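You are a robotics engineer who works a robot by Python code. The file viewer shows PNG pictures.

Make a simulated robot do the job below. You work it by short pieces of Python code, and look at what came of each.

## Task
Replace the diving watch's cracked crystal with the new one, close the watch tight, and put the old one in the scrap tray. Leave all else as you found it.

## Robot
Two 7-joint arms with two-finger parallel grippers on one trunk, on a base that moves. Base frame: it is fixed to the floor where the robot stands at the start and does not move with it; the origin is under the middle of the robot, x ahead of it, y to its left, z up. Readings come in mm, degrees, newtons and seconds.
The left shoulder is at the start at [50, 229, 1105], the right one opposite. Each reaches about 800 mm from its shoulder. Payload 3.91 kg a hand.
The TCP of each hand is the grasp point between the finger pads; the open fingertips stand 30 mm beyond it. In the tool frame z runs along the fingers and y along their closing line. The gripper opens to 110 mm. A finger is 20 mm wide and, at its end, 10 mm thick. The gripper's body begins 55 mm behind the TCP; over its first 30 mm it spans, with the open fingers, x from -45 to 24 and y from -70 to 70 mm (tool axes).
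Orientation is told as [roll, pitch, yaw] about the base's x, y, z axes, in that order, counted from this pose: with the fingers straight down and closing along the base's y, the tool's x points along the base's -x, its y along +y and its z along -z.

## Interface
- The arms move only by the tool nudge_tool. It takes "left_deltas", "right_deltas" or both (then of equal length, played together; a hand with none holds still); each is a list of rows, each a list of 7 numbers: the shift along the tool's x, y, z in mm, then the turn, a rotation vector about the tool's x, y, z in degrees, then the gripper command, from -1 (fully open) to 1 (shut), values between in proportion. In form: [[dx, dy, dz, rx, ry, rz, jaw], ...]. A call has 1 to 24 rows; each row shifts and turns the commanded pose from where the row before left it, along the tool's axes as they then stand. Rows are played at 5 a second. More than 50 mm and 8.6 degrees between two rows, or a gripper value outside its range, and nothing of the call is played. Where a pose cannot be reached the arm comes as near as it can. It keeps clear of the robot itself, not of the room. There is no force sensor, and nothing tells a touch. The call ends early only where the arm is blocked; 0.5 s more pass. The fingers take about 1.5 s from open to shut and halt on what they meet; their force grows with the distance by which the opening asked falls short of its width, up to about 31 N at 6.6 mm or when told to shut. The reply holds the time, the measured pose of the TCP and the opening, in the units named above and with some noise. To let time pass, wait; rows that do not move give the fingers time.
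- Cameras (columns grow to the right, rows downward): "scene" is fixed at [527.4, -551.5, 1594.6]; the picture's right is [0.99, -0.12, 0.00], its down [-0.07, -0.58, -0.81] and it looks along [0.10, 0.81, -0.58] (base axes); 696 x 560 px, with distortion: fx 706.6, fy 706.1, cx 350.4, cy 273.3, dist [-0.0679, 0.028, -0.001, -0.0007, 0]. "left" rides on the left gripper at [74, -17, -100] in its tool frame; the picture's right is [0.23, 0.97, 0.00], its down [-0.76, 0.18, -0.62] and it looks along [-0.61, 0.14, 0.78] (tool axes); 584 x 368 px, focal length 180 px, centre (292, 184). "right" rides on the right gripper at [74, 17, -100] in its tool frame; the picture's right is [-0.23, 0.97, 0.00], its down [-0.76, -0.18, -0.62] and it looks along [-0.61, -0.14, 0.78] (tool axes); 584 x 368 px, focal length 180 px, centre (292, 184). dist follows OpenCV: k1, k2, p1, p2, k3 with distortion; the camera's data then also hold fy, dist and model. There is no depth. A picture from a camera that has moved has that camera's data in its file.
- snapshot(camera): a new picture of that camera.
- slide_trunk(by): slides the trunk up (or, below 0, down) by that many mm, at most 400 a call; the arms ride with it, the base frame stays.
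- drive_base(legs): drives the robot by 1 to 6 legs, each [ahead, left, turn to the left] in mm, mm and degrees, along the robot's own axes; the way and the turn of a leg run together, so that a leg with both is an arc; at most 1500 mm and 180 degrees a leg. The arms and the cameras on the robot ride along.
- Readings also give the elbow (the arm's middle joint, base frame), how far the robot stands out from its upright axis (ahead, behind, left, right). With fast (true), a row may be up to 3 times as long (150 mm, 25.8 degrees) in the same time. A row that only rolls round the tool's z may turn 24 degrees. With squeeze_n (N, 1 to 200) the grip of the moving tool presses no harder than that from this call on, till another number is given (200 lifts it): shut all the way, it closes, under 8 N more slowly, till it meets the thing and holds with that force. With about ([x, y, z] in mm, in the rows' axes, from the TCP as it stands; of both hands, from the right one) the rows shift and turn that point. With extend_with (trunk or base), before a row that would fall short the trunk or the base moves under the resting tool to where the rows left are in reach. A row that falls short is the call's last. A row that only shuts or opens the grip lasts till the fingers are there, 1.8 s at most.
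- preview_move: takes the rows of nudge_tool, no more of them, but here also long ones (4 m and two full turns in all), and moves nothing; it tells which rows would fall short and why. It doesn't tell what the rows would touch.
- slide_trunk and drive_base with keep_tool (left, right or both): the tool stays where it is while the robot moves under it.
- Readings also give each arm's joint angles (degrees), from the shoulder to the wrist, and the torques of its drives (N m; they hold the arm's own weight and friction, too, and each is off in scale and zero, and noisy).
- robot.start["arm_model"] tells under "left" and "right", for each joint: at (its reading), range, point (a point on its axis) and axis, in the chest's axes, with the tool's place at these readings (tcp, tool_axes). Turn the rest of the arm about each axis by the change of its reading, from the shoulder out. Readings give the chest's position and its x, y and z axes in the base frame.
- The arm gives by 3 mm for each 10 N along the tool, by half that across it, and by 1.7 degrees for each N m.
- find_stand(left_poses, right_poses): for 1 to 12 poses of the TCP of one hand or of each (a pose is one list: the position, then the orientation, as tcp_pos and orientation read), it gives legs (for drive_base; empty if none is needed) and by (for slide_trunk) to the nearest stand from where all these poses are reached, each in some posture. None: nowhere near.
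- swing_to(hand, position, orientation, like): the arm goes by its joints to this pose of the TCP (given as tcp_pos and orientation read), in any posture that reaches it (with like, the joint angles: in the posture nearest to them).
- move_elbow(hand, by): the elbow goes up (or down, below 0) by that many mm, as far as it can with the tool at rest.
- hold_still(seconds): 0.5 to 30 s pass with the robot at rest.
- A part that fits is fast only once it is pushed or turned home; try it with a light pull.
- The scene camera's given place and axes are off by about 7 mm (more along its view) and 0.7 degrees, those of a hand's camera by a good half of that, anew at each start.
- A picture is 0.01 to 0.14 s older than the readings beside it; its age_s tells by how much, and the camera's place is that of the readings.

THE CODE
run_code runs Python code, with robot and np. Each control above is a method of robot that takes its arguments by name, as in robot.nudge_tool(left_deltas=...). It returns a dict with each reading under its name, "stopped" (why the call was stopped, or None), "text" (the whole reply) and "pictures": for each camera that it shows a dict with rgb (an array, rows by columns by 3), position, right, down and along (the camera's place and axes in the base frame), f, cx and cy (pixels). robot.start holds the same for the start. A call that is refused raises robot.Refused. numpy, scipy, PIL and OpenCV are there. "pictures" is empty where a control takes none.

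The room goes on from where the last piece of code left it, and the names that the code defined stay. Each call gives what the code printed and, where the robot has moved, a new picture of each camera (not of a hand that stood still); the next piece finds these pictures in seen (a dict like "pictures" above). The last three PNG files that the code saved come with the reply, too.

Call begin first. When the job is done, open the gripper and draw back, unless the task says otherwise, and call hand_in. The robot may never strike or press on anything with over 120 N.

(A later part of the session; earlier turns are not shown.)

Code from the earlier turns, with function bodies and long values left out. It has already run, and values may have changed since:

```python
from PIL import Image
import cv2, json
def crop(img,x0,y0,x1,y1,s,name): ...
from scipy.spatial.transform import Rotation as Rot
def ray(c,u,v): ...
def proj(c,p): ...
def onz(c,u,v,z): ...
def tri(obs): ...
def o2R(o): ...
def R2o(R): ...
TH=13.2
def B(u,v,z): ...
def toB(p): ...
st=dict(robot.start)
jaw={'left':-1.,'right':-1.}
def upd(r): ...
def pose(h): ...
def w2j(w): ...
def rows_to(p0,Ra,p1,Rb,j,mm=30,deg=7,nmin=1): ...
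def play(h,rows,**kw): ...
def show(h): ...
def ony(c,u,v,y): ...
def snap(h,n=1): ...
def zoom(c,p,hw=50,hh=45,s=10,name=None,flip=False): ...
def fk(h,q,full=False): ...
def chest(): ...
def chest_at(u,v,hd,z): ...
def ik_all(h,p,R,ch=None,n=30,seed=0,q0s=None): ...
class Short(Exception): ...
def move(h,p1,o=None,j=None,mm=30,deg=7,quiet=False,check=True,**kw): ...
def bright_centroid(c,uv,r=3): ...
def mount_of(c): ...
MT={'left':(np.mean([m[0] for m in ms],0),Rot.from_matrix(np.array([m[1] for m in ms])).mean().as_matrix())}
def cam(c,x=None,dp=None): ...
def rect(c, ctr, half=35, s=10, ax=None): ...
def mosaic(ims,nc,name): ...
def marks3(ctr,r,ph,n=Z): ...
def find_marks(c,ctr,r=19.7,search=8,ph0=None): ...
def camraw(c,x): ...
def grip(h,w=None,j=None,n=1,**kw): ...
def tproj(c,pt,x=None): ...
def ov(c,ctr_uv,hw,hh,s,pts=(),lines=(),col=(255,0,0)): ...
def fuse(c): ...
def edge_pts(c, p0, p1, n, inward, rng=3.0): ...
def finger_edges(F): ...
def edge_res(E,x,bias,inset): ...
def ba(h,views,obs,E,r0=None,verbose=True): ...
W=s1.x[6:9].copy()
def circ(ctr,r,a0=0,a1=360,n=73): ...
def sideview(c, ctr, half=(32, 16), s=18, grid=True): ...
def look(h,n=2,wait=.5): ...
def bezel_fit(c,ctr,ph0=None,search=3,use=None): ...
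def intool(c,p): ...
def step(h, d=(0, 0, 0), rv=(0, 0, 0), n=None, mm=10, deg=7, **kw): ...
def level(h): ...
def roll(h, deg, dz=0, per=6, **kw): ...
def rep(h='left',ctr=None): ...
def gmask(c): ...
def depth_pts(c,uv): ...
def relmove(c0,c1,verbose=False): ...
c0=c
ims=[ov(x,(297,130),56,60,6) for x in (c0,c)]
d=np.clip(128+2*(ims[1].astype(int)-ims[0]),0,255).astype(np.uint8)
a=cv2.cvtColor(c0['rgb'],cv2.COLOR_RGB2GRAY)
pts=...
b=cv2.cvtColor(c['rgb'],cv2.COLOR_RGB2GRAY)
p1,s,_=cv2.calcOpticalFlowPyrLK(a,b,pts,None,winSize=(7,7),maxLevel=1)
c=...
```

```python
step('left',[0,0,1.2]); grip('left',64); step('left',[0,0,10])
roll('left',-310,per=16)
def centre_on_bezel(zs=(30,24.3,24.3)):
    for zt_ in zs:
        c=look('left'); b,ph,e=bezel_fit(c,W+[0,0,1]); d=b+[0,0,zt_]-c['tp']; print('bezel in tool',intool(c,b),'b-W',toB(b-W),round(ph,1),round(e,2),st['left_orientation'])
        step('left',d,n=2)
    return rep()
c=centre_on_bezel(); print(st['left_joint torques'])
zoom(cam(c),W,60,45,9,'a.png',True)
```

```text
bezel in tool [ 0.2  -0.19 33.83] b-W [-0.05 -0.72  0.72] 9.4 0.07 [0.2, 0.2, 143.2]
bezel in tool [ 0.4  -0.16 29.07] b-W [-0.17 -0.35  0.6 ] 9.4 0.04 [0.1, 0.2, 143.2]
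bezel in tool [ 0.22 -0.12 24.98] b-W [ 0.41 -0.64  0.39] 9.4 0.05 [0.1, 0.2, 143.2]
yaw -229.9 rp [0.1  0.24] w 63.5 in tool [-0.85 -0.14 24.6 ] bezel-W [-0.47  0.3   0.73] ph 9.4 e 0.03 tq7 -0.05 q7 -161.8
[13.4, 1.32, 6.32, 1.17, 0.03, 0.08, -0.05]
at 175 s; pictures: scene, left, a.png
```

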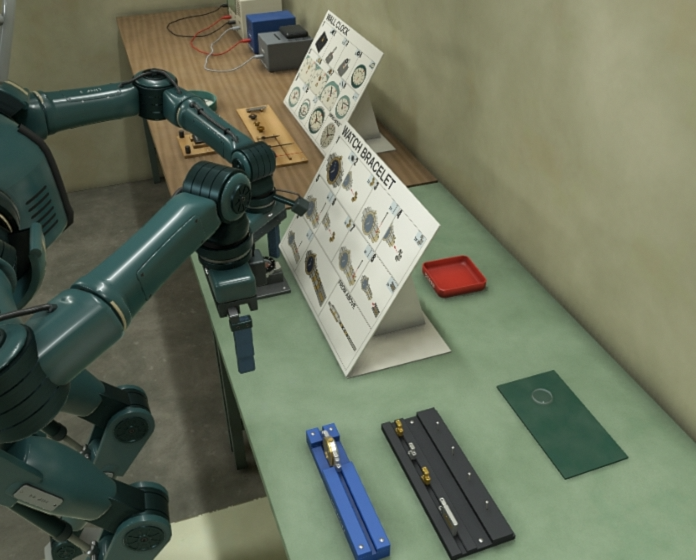

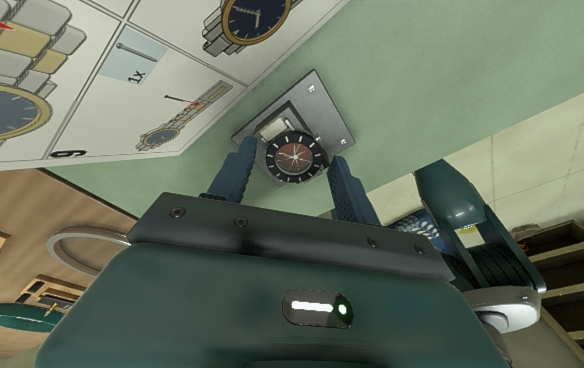

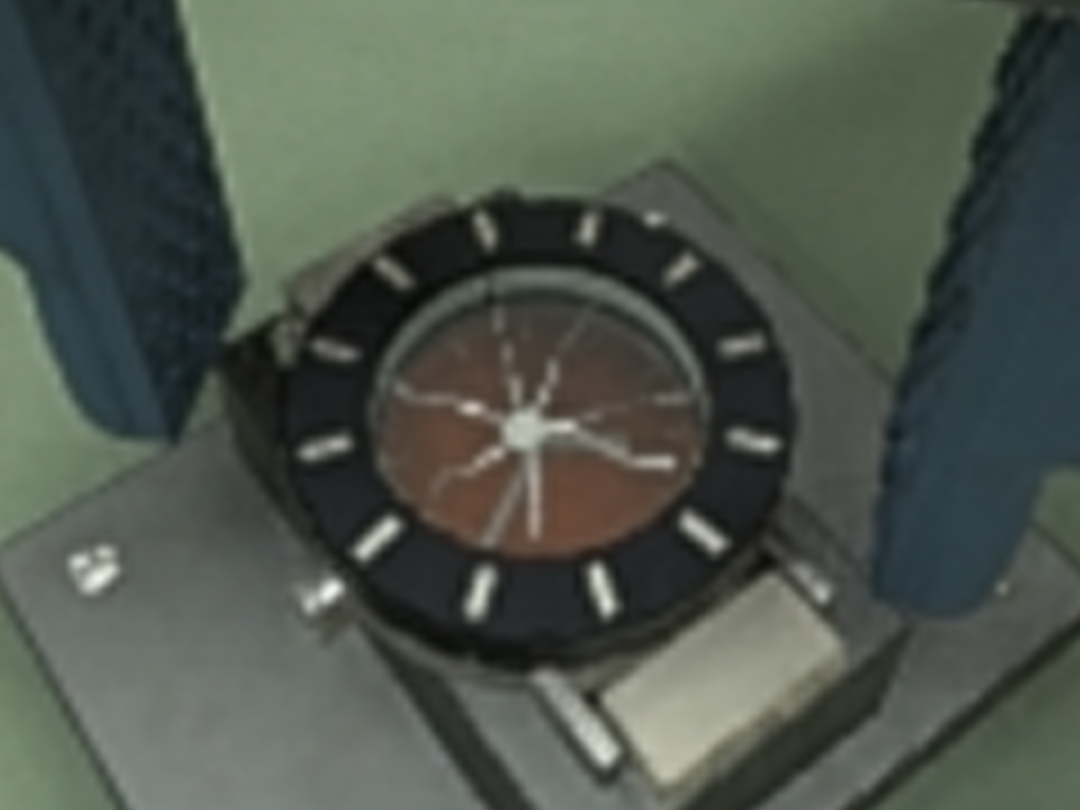

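```python
for i in range(4):
    c=look('left'); b,ph,e=bezel_fit(c,W+[0,0,1]); t=intool(c,b); print(t)
    if np.hypot(t[0],t[1])<.35 and abs(t[2]-24.3)<.6: break
    step('left',(b+[0,0,24.3]-c['tp'])*.7)
grip('left',j=1); rep()
for i in range(3):
    roll('left',310/3,dz=.25); c=rep(); print(st['left_joint torques'])
c0=c
def case_test(c0,c):
    a=cv2.cvtColor(c0['rgb'],cv2.COLOR_RGB2GRAY);b=cv2.cvtColor(c['rgb'],cv2.COLOR_RGB2GRAY)
    p1,s,_=cv2.calcOpticalFlowPyrLK(a,b,pts,None,winSize=(7,7),maxLevel=1); print('rows: screws2 plate2 crown lugs2 block2 bezel',(p1-pts)[:,1])
step('left',[0,0,2.5],n=2); c=rep(); print(relmove(c0,c),st['left_joint torques']); case_test(c0,c)
mosaic([ov(x,(297,145),45,40,8) for x in (c0,c)],2,'a.png')
```

```text
[-0.67 -0.28 24.24]
[-0.68 -0.3  24.22]
[-0.32  0.68 24.54]
[-0.31  0.62 24.45]
yaw -229.9 rp [0.12 0.18] w 47.0 in tool [ 1.19 -0.16 24.18] bezel-W [0.15 0.48 0.85] ph 9.4 e 0.04 tq7 0.0 q7 -161.6
yaw -126.8 rp [ 0.2  -0.17] w 47.0 in tool [ 1.14 -0.16 24.25] bezel-W [0.03 0.39 0.56] ph 22.5 e 0.05 tq7 0.0 q7 -58.5
[13.59, 1.38, 5.83, 0.78, -0.05, 0.03, 0.0]
yaw -23.2 rp [-0.02 -0.5 ] w 47.0 in tool [ 1.14 -0.17 24.34] bezel-W [-0.92  0.59  1.14] ph 6.2 e 0.04 tq7 0.04 q7 45.0
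[11.93, 1.87, 4.96, 1.56, 0.57, -0.47, 0.04]
yaw 80.3 rp [ 0.09 -0.02] w 47.0 in tool [ 1.26 -0.16 24.07] bezel-W [ 0.3  -0.67  1.23] ph 19.6 e 0.05 tq7 0.01 q7 148.1
[12.54, 0.34, 5.78, 1.7, 0.38, 0.3, 0.01]
yaw 80.2 rp [ 0.11 -0.07] w 47.0 in tool [ 1.32 -0.18 23.94] bezel-W [-0.26 -0.74  1.49] ph 19.6 e 0.06 tq7 -0.09 q7 148.0
(array([-0.03, -0.07,  0.1 ]), array([ 0.06,  0.  , -0.16])) [14.23, -0.47, 7.21, 1.96, 0.57, 0.37, -0.09]
rows: screws2 plate2 crown lugs2 block2 bezel [-0.29  0.05  0.19 -0.15  0.01  0.01  0.03  0.15 -0.06  0.04]
at 195 s; pictures: scene, left, a.png
```

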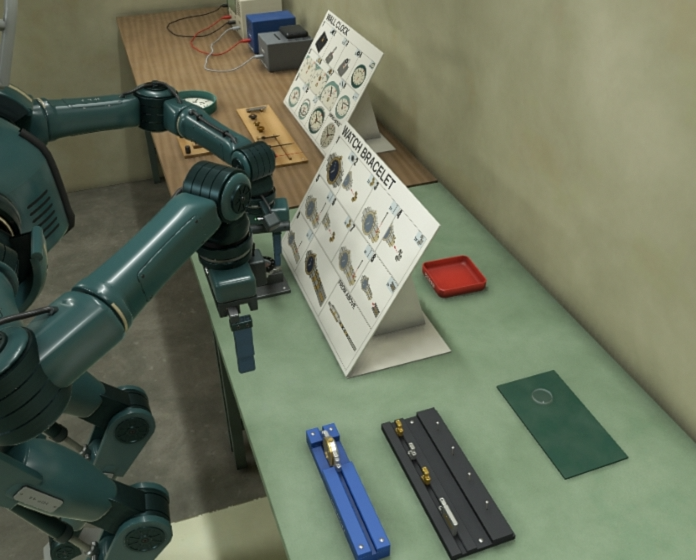

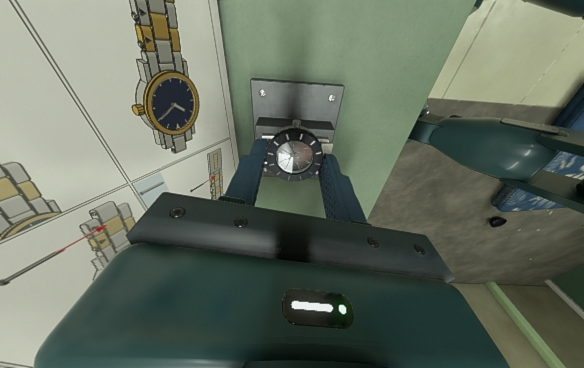

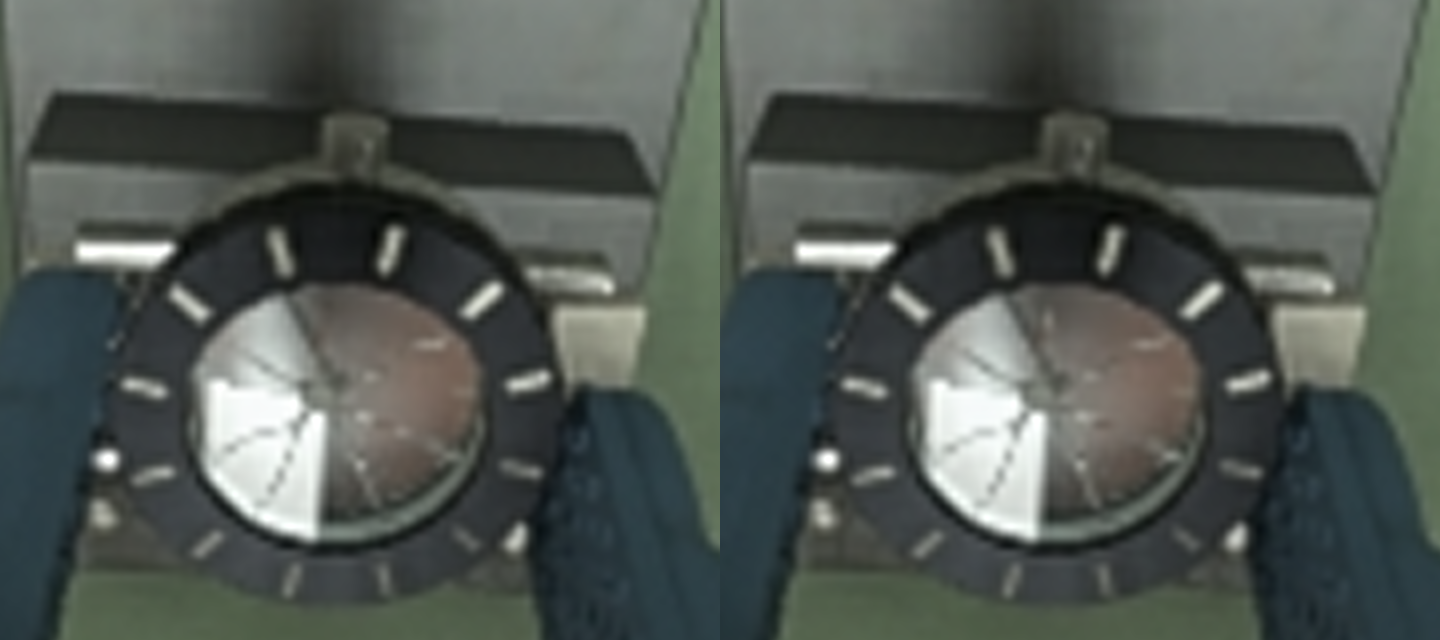

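```python
def jac(h,q=None,tip=27):
    q=np.array(st[h+'_joint angles'] if q is None else q,float); cp,cR=chest(); J=[]
    f=lambda q:(lambda p,R:cR@(p+R[:,2]*tip))(*fk(h,q))
    for i in range(7):
        d=np.zeros(7); d[i]=.01; J.append((f(q+d)-f(q-d))/np.radians(.02)/1000)
    return np.array(J)
def force(h,base):
    # force of the room on the hand, bench axes
    t=np.array(st[h+'_joint torques'])-base; w=1/np.array([.5,.5,.5,.4,.1,.1])
    return toB(np.linalg.lstsq(-jac(h)[:6]*w[:,None],t[:6]*w,rcond=None)[0])
TB=np.array([13.9,1.35,6.55,1.15,.02,.1,-.02])
print(force('left',TB))
F=force('left',TB); step('left',B(F[0],F[1],0)*.15+[0,0,1.0]); c=rep(); print(relmove(c0,c),force('left',TB)); case_test(c0,c)
step('left',[0,0,1.0]); c=rep(); print(relmove(c0,c),force('left',TB)); case_test(c0,c)
```

```text
[ 1.89  2.23 -1.81]
yaw 80.1 rp [ 0.22 -0.06] w 47.0 in tool [ 1.3  -0.17 23.98] bezel-W [0.36 0.18 3.77] ph 19.4 e 0.06 tq7 -0.02 q7 147.6
(array([ 0.82, -0.05,  1.42]), array([ 0.03,  0.06, -0.31])) [-0.21  1.42 -1.84]
rows: screws2 plate2 crown lugs2 block2 bezel [-0.46 -0.64  0.17 -0.43 -0.21 -0.08 -0.24 -0.2  -0.66  1.48]
yaw 80.0 rp [ 0.21 -0.  ] w 47.0 in tool [ 1.27 -0.16 24.05] bezel-W [ 0.13 -0.04  3.95] ph 19.3 e 0.05 tq7 -0.01 q7 147.6
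(array([ 0.87, -0.01,  2.05]), array([-0.06,  0.04, -0.32])) [ 0.    0.21 -1.22]
rows: screws2 plate2 crown lugs2 block2 bezel [-0.33 -0.77 -0.06 -0.57  0.17 -0.06 -0.26 -0.6  -1.13 -0.11]
at 197 s; pictures: scene
```

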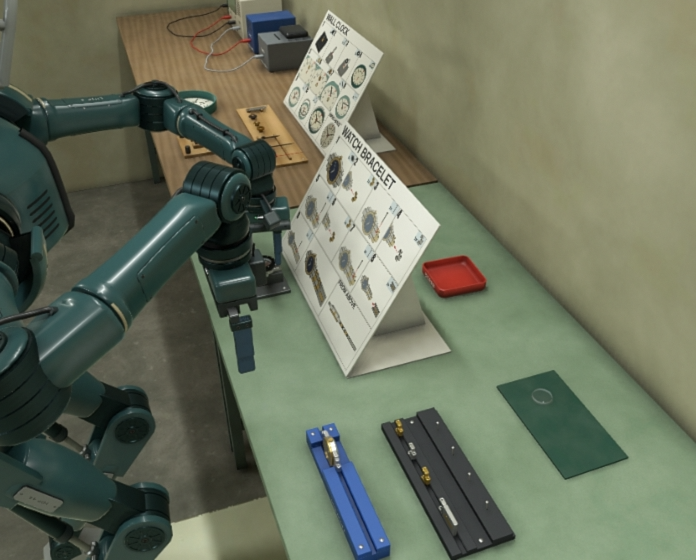

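```python
def roll(h,deg,dz=0,per=6,about=None,**kw):
    n=int(max(1,np.ceil(abs(deg)/per))); rows=[[0,0,-dz/n,0,0,-deg/n,jaw[h]]]*n
    if about is not None: kw['about']=[float(about[0]),float(about[1]),0.]
    r=play(h,rows,**kw)
    if r.get('stopped'): raise Short(r['text'])
    return r
def seat(h='left',Fz=2.5,d=.7,nmax=8,base=None):
    for i in range(nmax):
        step(h,[0,0,-d]); upd(robot.hold_still(seconds=.5)); F=force(h,TB if base is None else base); print('  F',F,'z',st[h+'_tcp_pos'][2])
        if F[2]>Fz: return True
    return False
seat(); c=look('left'); print(relmove(c0,c))
step('left',[0,0,.8]); grip('left',64); step('left',[0,0,10]); roll('left',-310,per=16)
c=centre_on_bezel((30,24.3))
grip('left',j=1); c=rep(); t=intool(c,bezel_fit(c,W+[0,0,2])[0]); print(force('left',TB))
for i in range(3):
    roll('left',310/3,dz=.3,about=t); c=rep(); print(force('left',TB))
c0=c
for i in range(4):
    step('left',[0,0,1.2]); c=look('left'); m=relmove(c0,c); print(m,force('left',TB)); case_test(c0,c)
    if m[0][2]>1.6: break
mosaic([ov(x,(297,145),45,40,8) for x in (c0,c)],2,'a.png')
```

```text
F [-0.04  0.17 -0.84] z 854.6
  F [ 1.06  2.42 -0.3 ] z 854.4
  F [ 1.88  2.2  -0.62] z 853.9
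  F [1.38 3.02 0.77] z 853.3
  F [1.21 3.05 0.83] z 851.7
  F [1.08 3.17 1.64] z 851.4
  F [0.93 3.2  1.95] z 851.4
  F [0.58 3.56 3.71] z 851.4
(array([-0.02, -0.12,  0.15]), array([ 0.04, -0.02, -0.24]))
bezel in tool [ 0.49  0.54 33.38] b-W [0.16 0.17 1.31] 19.4 0.07 [0.0, 0.3, 143.1]
bezel in tool [-0.31 -1.04 29.69] b-W [0.2  0.11 1.18] 19.4 0.03 [0.0, 0.3, 143.2]
yaw -230.0 rp [0.09 0.3 ] w 63.7 in tool [ 0.01  1.21 24.22] bezel-W [-0.71 -1.29  1.08] ph 19.4 e 0.04 tq7 -0.05 q7 -161.9
yaw -230.0 rp [0.09 0.31] w 46.5 in tool [ 0.14 -0.16 24.17] bezel-W [ 0.13 -0.71  1.17] ph 19.2 e 0.03 tq7 0.0 q7 -161.8
[-0.04 -0.12  0.64]
yaw -126.7 rp [ 0.14 -0.09] w 46.5 in tool [ 0.31 -0.2  23.88] bezel-W [0.64 0.01 1.37] ph 2.6 e 0.05 tq7 -0.03 q7 -58.7
[ 0.09 -0.65  0.04]
yaw -23.3 rp [ 0.05 -0.  ] w 46.5 in tool [ 0.14 -0.17 24.16] bezel-W [ 0.36 -0.4   2.02] ph 15.9 e 0.04 tq7 -0.02 q7 44.4
[ 0.3  -0.11  0.18]
yaw 80.0 rp [ 0.01 -0.01] w 46.5 in tool [ 0.38 -0.21 23.74] bezel-W [ 0.15 -0.46  2.19] ph -0.8 e 0.04 tq7 -0.07 q7 147.2
[ 0.54 -0.1   0.27]
(array([-0.03, -0.  ,  0.61]), array([ 0.01,  0.06, -0.02])) [ 0.47  0.01 -1.56]
rows: screws2 plate2 crown lugs2 block2 bezel [-0.08 -0.25 -0.18 -0.34 -0.02 -0.05 -0.05 -0.35 -0.42 -0.03]
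(array([ 0.1 , -0.07,  1.35]), array([ 0.07,  0.27, -0.02])) [-2.36  0.84 -1.2 ]
rows: screws2 plate2 crown lugs2 block2 bezel [-0.29 -0.34 -0.26 -0.5  -0.21 -0.11 -0.09 -0.58 -0.66 -0.07]
(array([ 0.01, -0.18,  3.57]), array([-0.01,  0.06, -0.02])) [-0.08  0.   -0.76]
rows: screws2 plate2 crown lugs2 block2 bezel [-0.95 -0.63 -0.4  -0.77  0.01 -0.08  0.   -1.52 -1.54  0.07]
at 232 s; pictures: scene, a.png
```

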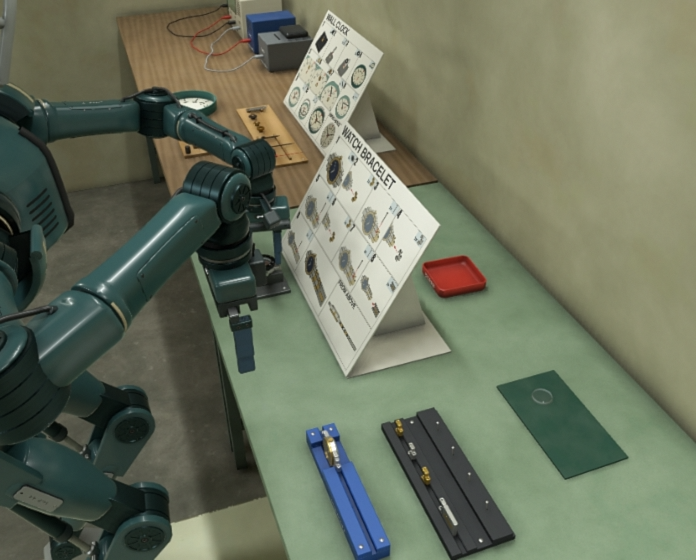

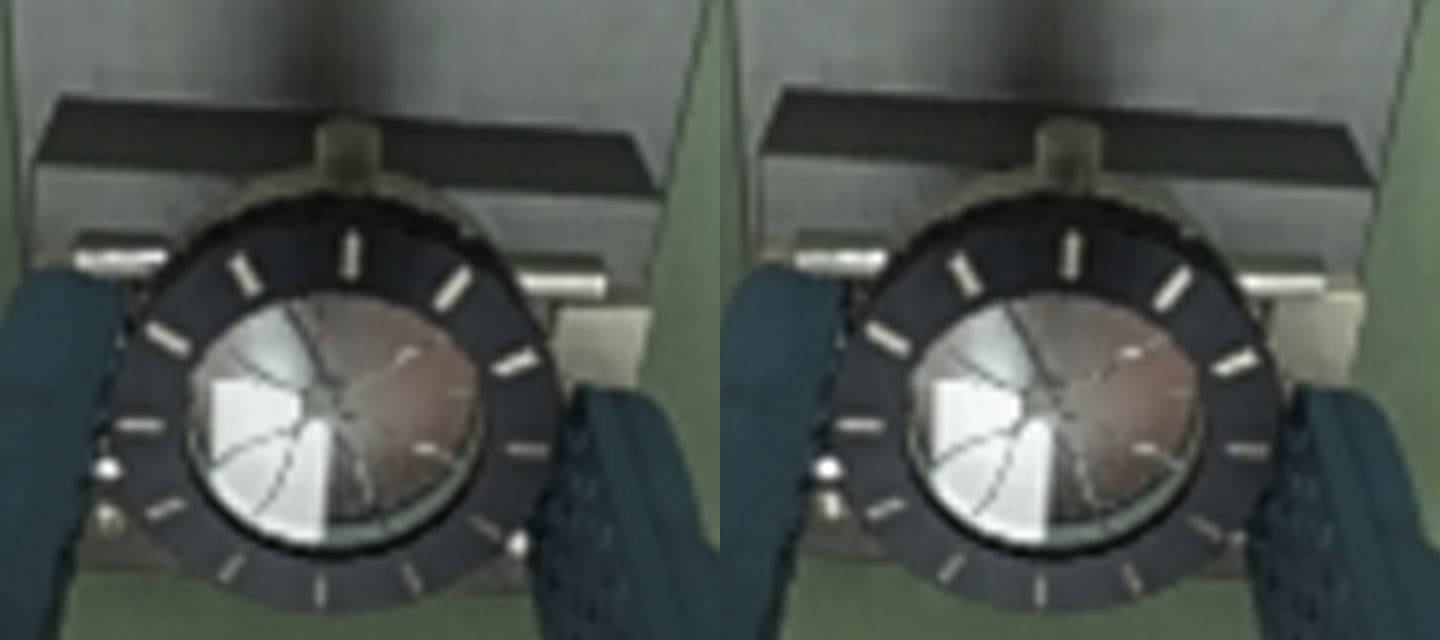

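```python
C0s=[c0]
step('left',[0,0,-2.5],n=2); seat(); c=look('left'); print(relmove(c0,c))
def stroke_open():
    global c,c0,t
    step('left',[0,0,.8]); grip('left',64); step('left',[0,0,10]); roll('left',-310,per=16)
    c=centre_on_bezel((30,24.3))
    grip('left',j=1); c=rep(); t=intool(c,bezel_fit(c,W+[0,0,2])[0]); print(force('left',TB))
    for i in range(3):
        roll('left',310/3,dz=.2,about=t); c=rep(); print(force('left',TB))
    c0=c; C0s.append(c0)
    for i in range(4):
        step('left',[0,0,1.2]); c=look('left'); m=relmove(c0,c); print(m,force('left',TB)); case_test(c0,c)
        if m[0][2]>1.6: break
    mosaic([ov(x,(297,145),45,40,8) for x in (c0,c)],2,'a.png')
stroke_open(); print('vs last stroke',relmove(C0s[-2],C0s[-1]))
```

```text
F [ 0.34 -0.18 -0.86] z 853.0
  F [ 0.24 -0.04  1.38] z 852.2
  F [0.35 0.24 2.55] z 852.2
(array([-0.01,  0.05, -0.01]), array([-0.01, -0.02, -0.03]))
bezel in tool [ 0.67  0.09 33.81] b-W [ 0.75 -0.35  1.37] -0.8 0.04 [0.3, 0.0, 143.1]
bezel in tool [-0.28 -0.49 30.15] b-W [ 0.09 -0.2   1.16] -0.8 0.03 [0.3, 0.0, 143.2]
yaw -230.0 rp [0.34 0.02] w 64.7 in tool [ 0.33  0.38 23.79] bezel-W [-0.39  0.71  2.72] ph -0.8 e 0.04 tq7 0.02 q7 -162.3
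yaw -230.0 rp [0.32 0.05] w 46.2 in tool [-0.4  -0.05 24.3 ] bezel-W [ 0.12 -0.28  1.99] ph -0.8 e 0.06 tq7 -0.03 q7 -162.3
[ 0.09 -0.03  0.39]
yaw -126.8 rp [ 0.22 -0.29] w 46.2 in tool [-0.37 -0.11 24.26] bezel-W [ 0.84 -0.21  2.14] ph 12.5 e 0.06 tq7 -0.06 q7 -59.2
[ 0.05 -0.53  0.33]
yaw -23.4 rp [-0.21 -0.29] w 46.2 in tool [-0.29 -0.12 24.19] bezel-W [-0.32  0.44  2.69] ph 26.0 e 0.07 tq7 -0.05 q7 44.1
[ 0.33 -0.04 -0.35]
yaw 79.8 rp [-0.03  0.36] w 46.2 in tool [-0.09 -0.12 23.8 ] bezel-W [ 0.46 -0.39  2.38] ph 9.1 e 0.04 tq7 -0.05 q7 146.5
[ 0.2   0.23 -0.05]
(array([-0.01, -0.  , -0.  ]), array([-0.01,  0.  , -0.03])) [0.36 0.18 0.19]
rows: screws2 plate2 crown lugs2 block2 bezel [-0.07 -0.01 -0.05 -0.07  0.35  0.15 -0.1  -0.11 -0.19 -0.03]
(array([-0.04, -0.04,  1.  ]), array([-0.  ,  0.02,  0.  ])) [ 0.17 -0.05  0.1 ]
rows: screws2 plate2 crown lugs2 block2 bezel [-0.45 -0.42 -0.13 -0.28 -0.14  0.11 -0.54 -0.47 -0.41 -0.15]
(array([0.06, 0.05, 1.92]), array([-0.01,  0.01, -0.01])) [ 0.47  0.01 -0.15]
rows: screws2 plate2 crown lugs2 block2 bezel [-0.49 -0.58 -0.47 -0.58 -1.13 -0.92 -1.15 -0.96 -0.92 -0.33]
vs last stroke (array([ 0.33, -0.09,  0.39]), array([-0.35, -0.08, -0.27]))
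at 262 s; pictures: scene, a.png
```

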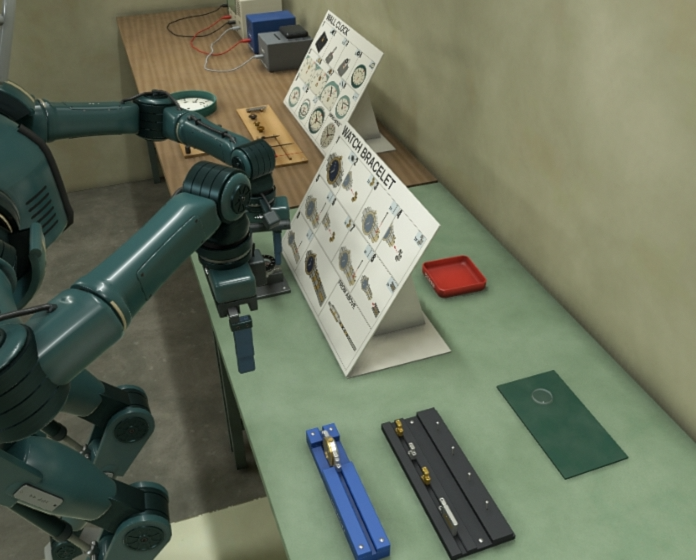

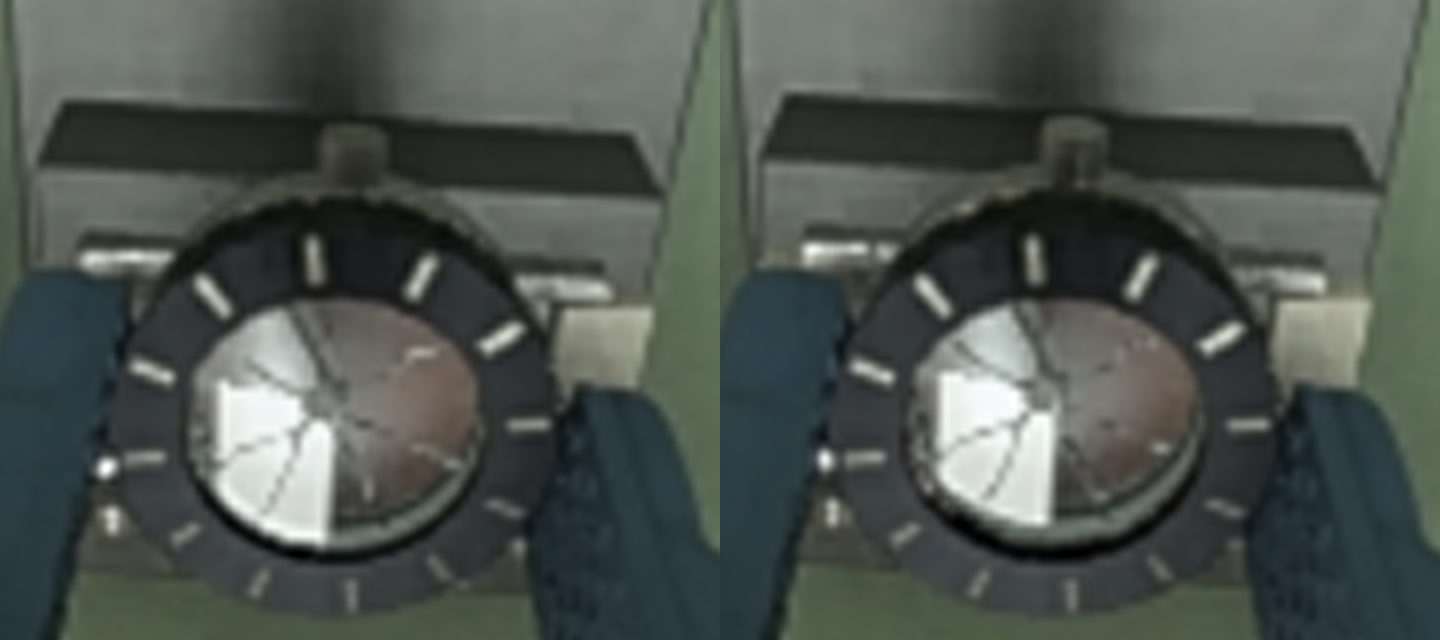

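```python
REF_FREE=C0s[-1]; T_BEZ=intool(REF_FREE,bezel_fit(REF_FREE,W+[0,0,2])[0]); UP=[c]
for d in (3,4,10):
    step('left',[0,0,d],mm=1.5); c=look('left'); UP.append(c); print(relmove(c0,c),force('left',TB))
step('left',[0,0,30],mm=6); c=look('left'); UP.append(c)
mosaic([ov(x,(297,140),45,45,6) for x in UP[1:]],2,'a.png')
```

```text
(array([0.03, 0.08, 5.56]), array([-0.01,  0.02,  0.01])) [ 0.51  0.33 -0.2 ]
(array([ 0.03, -0.01,  9.53]), array([0.  , 0.05, 0.04])) [0.51 0.09 0.32]
(array([-0.86,  0.37, 19.74]), array([-0.03,  0.01,  0.02])) [0.63 0.1  0.12]
at 269 s; pictures: scene, left, a.png
```

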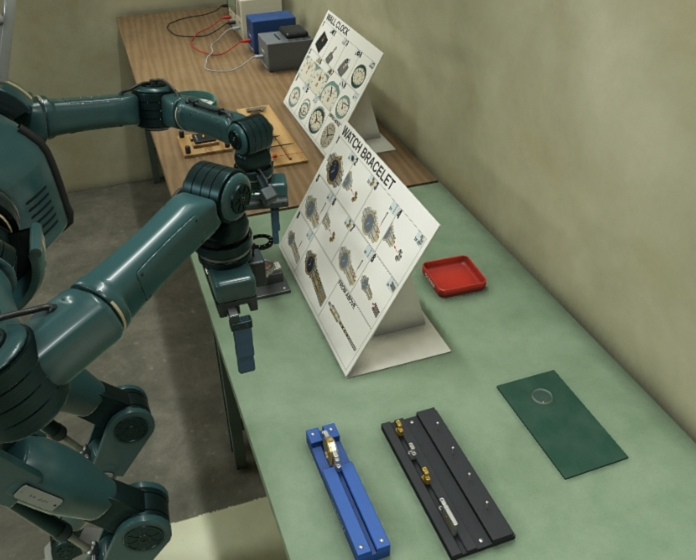

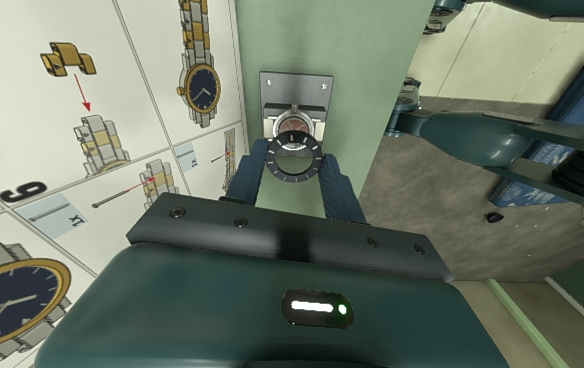

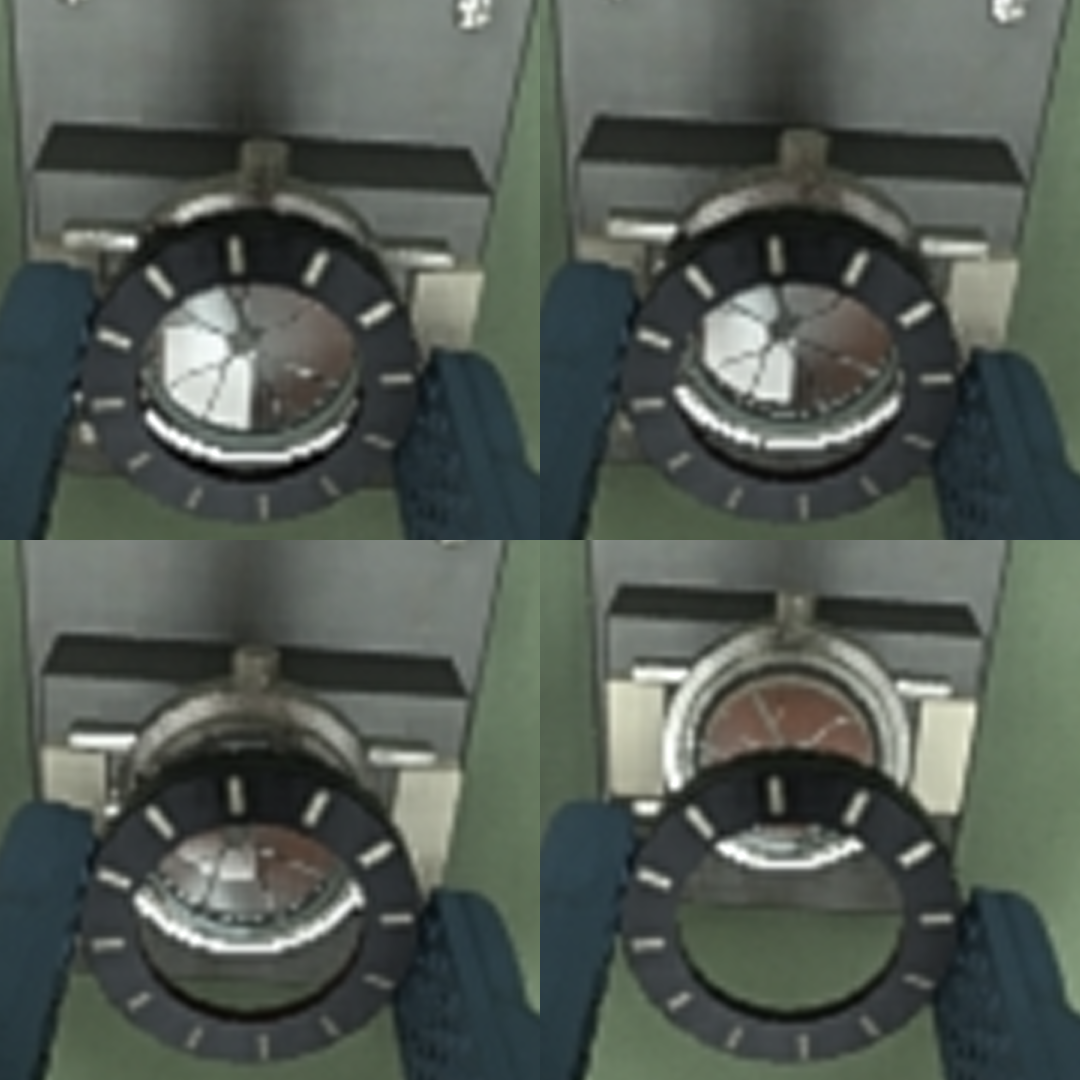

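```python
roll('left',-80,per=10)
move('left',B(648,448,875),[0,0,TH]); OP=[look('left',4)]
move('left',B(600,448,895),[0,-30,TH]); move('left',B(625,448,888),[0,-30,TH]); OP.append(look('left',4))
move('left',B(580,448,885),[0,-45,TH]); move('left',B(590,448,880),[0,-64,TH]); OP.append(look('left',4))
cc=cam(OP[2]); print(toB(cc['position']))
Image.fromarray(sideview(cc,W-[0,0,8],(34,20))).save('a.png')
zoom(cam(OP[0]),W,45,40,12,'b.png',True); zoom(cam(OP[1]),W,45,35,12,'c.png',True)
```

```text
left pos [527.6 584.4 874. ] B [647.11 448.48 874.  ] ori [0.1, 0.1, 13.2] w 46.2 q [82.0, 18.7, -85.1, 80.9, 82.1, -91.2, 62.0] elb [ 491.68  704.13 1061.3 ]
left pos [481.7 572.5 895.3] B [599.7  447.38 895.3 ] ori [-0.1, -29.8, 13.2] w 46.2 q [83.9, 27.2, -91.7, 114.8, 53.3, -87.5, 89.2] elb [ 475.5   747.26 1071.1 ]
left pos [507.4 580.7 888.1] B [626.6  449.49 888.1 ] ori [-0.2, -30.3, 13.3] w 46.2 q [83.1, 26.8, -91.7, 109.6, 52.4, -84.4, 85.5] elb [ 475.94  743.46 1066.7 ]
left pos [461.3 570.1 886.7] B [579.29 449.7  886.7 ] ori [-0.2, -44.8, 13.4] w 46.2 q [81.5, 27.1, -98.8, 124.5, 32.4, -91.9, 100.7] elb [ 473.72  744.91 1058.9 ]
left pos [471.8 569.1 879.2] B [589.29 446.33 879.2 ] ori [0.3, -64.0, 13.0] w 46.2 q [79.5, 23.7, -109.5, 124.4, 7.1, -97.4, 108.8] elb [ 477.52  728.71 1038.1 ]
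[463.99 426.52 856.79]
at 277 s; pictures: scene, left, a.png, b.png, c.png
```

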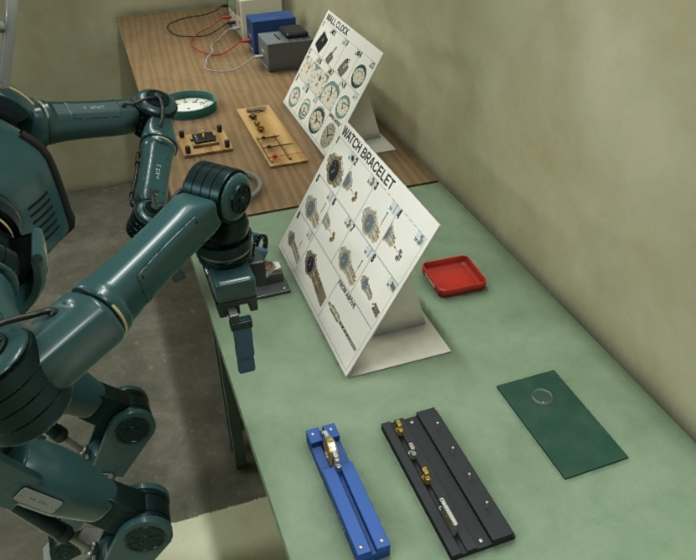

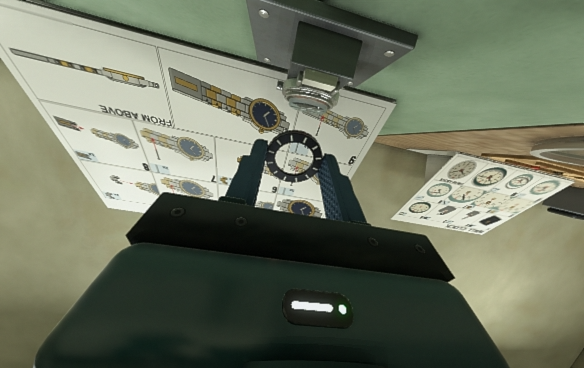

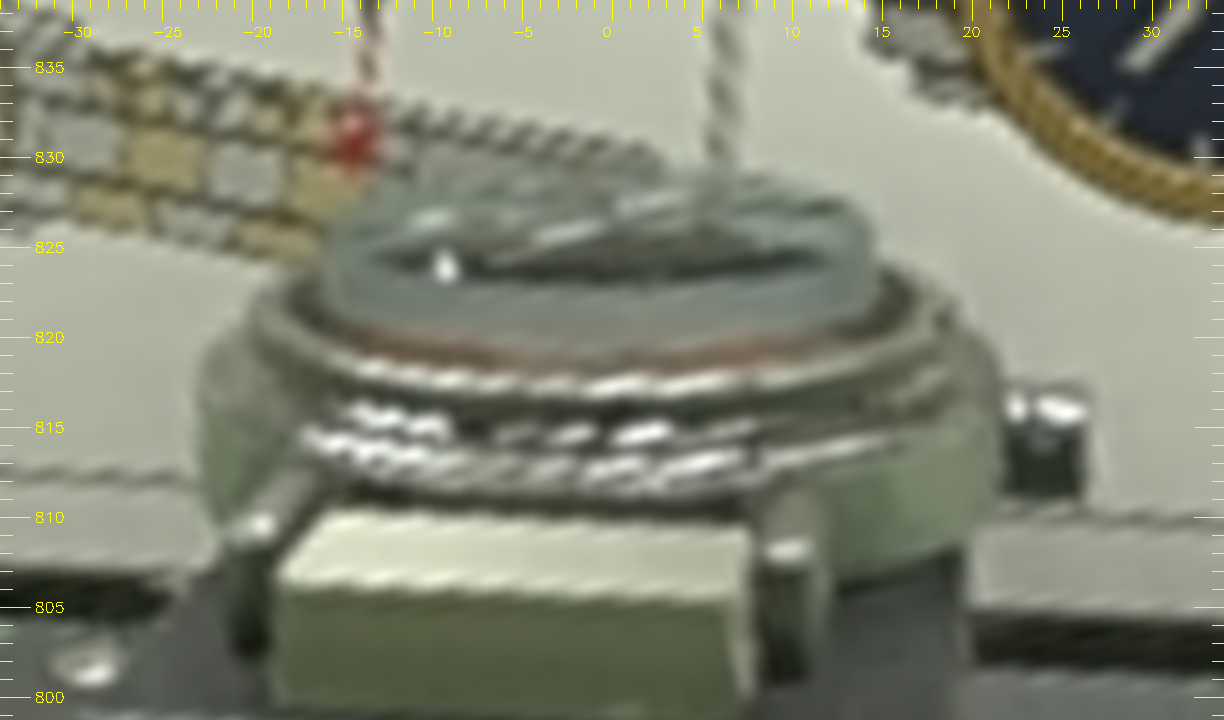

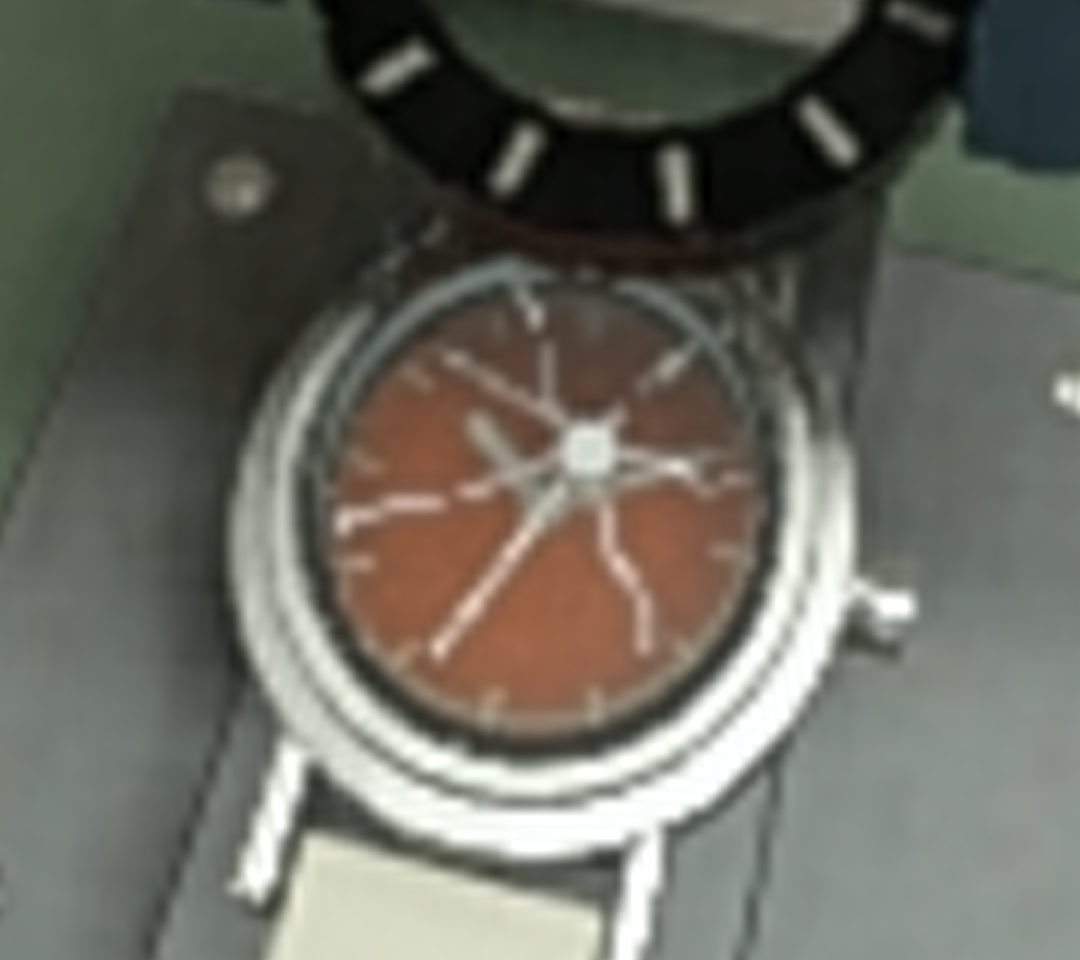

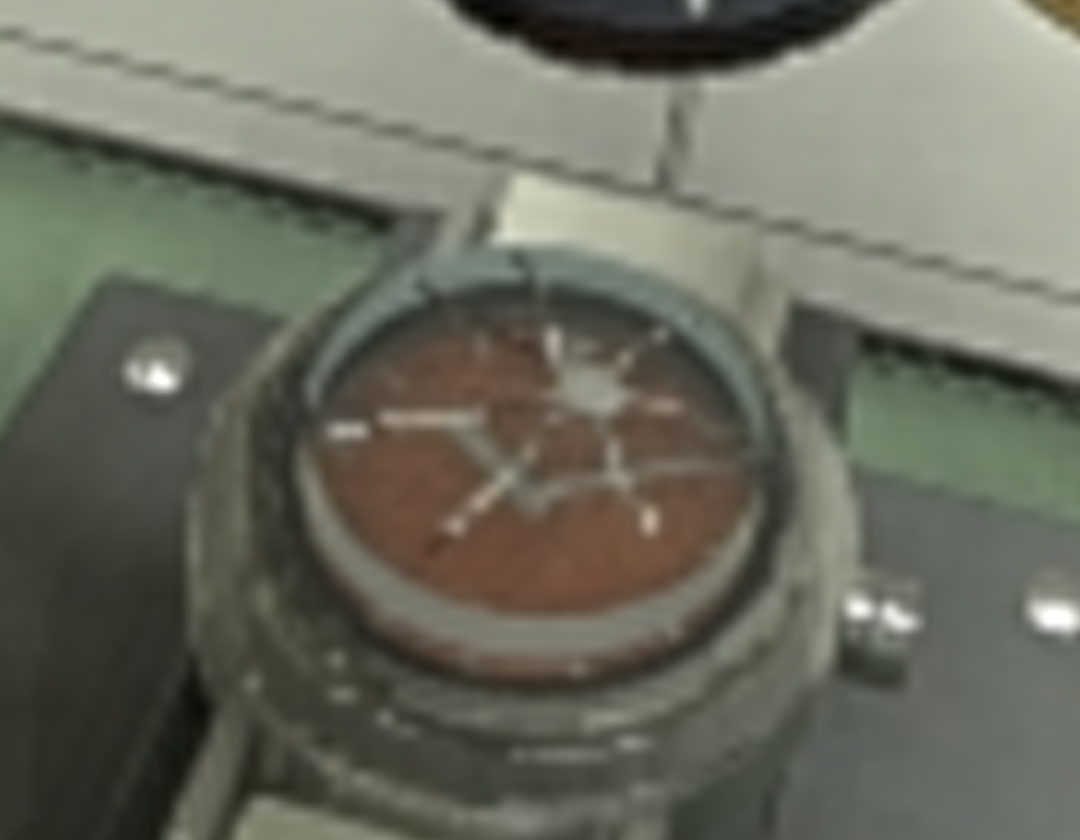

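```python
move('left',B(570,448,910),[0,-35,TH]); move('left',B(560,520,950),[0,0,TH]); move('left',B(500,760,1000),[0,0,TH])
move('right',B(550,300,960),[0,0,TH]); move('right',B(560,446,930),[0,0,TH])
FR=[]
for w in (110,80,50):
    grip('right',w); upd(robot.hold_still(seconds=.5)); FR.append(snap('right',3))
grip('right',70)
move('right',W+[0,0,50],[0,0,TH+50])
VR=[]
for i,yaw in enumerate(range(50,-281,-30)):
    if yaw<-260: yaw=-262
    move('right',W+[0,0,(36,42)[i%2]],[0,0,TH+yaw],quiet=True); upd(robot.hold_still(seconds=.5)); VR.append(snap('right',3))
show('right')
move('right',W+[0,0,45],[0,0,TH-130],quiet=True); move('right',W+[0,0,45],[0,0,TH])
ms=[mount_of(c) for c in VR+[FR[0]]]
MT['right']=(np.mean([m[0] for m in ms],0),Rot.from_matrix(np.array([m[1] for m in ms])).mean().as_matrix()); print(MT['right'])
for c in VR+FR: fuse(c)
mosaic([rect(cam(c),W,30,5) for c in VR],4,'a.png')
ims=[]
for sg in(-1,1):
  for c in FR[:3]:
    w=c['w']/2*sg
    l=tproj(c,[[10,w,10],[10,w,30],[-10,w,30],[-10,w,10]]); l2=tproj(c,[[10,w,30],[10,w+10*sg,30],[10,w+10*sg,20]])
    ims.append(ov(c,tproj(c,[0,w,25]),20,24,10,lines=[l,l2]))
mosaic(ims,3,'b.png')
```

```text
left pos [453.3 565.9 909.4] B [570.55 447.44 909.4 ] ori [-0.1, -35.0, 13.1] w 46.2 q [83.8, 27.5, -91.3, 123.3, 48.4, -93.0, 95.2] elb [ 474.47  748.12 1070.4 ]
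left pos [426.6 633.7 949.6] B [560.03 519.54 949.6 ] ori [0.0, 0.0, 13.1] w 46.2 q [88.2, 37.5, -79.6, 109.5, 91.7, -99.2, 72.2] elb [ 450.68  797.35 1091.3 ]
left pos [ 313.4  853.2 1000.3] B [ 499.95  759.09 1000.3 ] ori [-0.1, -0.1, 13.1] w 46.2 q [87.5, 80.6, -70.1, 118.5, 98.1, -105.2, 39.1] elb [ 262.05  925.   1107.  ]
right pos [465.1 417.8 959.9] B [548.22 300.56 959.9 ] ori [0.0, 0.0, 13.1] w 109.8 q [115.5, 29.9, -111.4, 109.1, -71.3, 75.8, -107.4] elb [ 443.43   26.34 1219.3 ]
right pos [444.4 561.3 929.2] B [560.83 444.99 929.2 ] ori [-0.1, 0.0, 12.9] w 109.8 q [108.0, 3.5, -108.4, 88.2, -70.7, 74.3, -100.9] elb [ 485.45  166.96 1196.3 ]
right pos [497.4 575.5 878.3] B [615.67 446.71 878.3 ] ori [0.0, 0.2, 63.7] w 69.8 q [97.7, 0.3, -108.0, 73.3, -77.1, 75.4, -160.7] elb [ 499.19  181.3  1139.9 ]
right pos [495.7 578.6 868.6] B [614.73 450.12 868.6 ] ori [0.0, 0.3, 111.0] w 69.8 q [110.3, -8.0, -130.1, 72.9, -53.2, 59.5, 144.9] elb [ 479.98  220.73 1202.8 ]
right pos [497.5 575.4 872.5] B [615.75 446.59 872.5 ] ori [0.0, 0.3, 13.3] w 69.8 q [94.1, 0.9, -105.8, 72.7, -80.8, 76.4, -110.2] elb [ 497.87  178.32 1128.2 ]
(array([ 73.73,  17.45, -98.64]), array([[-0.23, -0.76, -0.61],
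       [ 0.97, -0.18, -0.14],
       [-0.  , -0.62,  0.78]]))
at 322 s; pictures: scene, right, left, a.png, b.png
```

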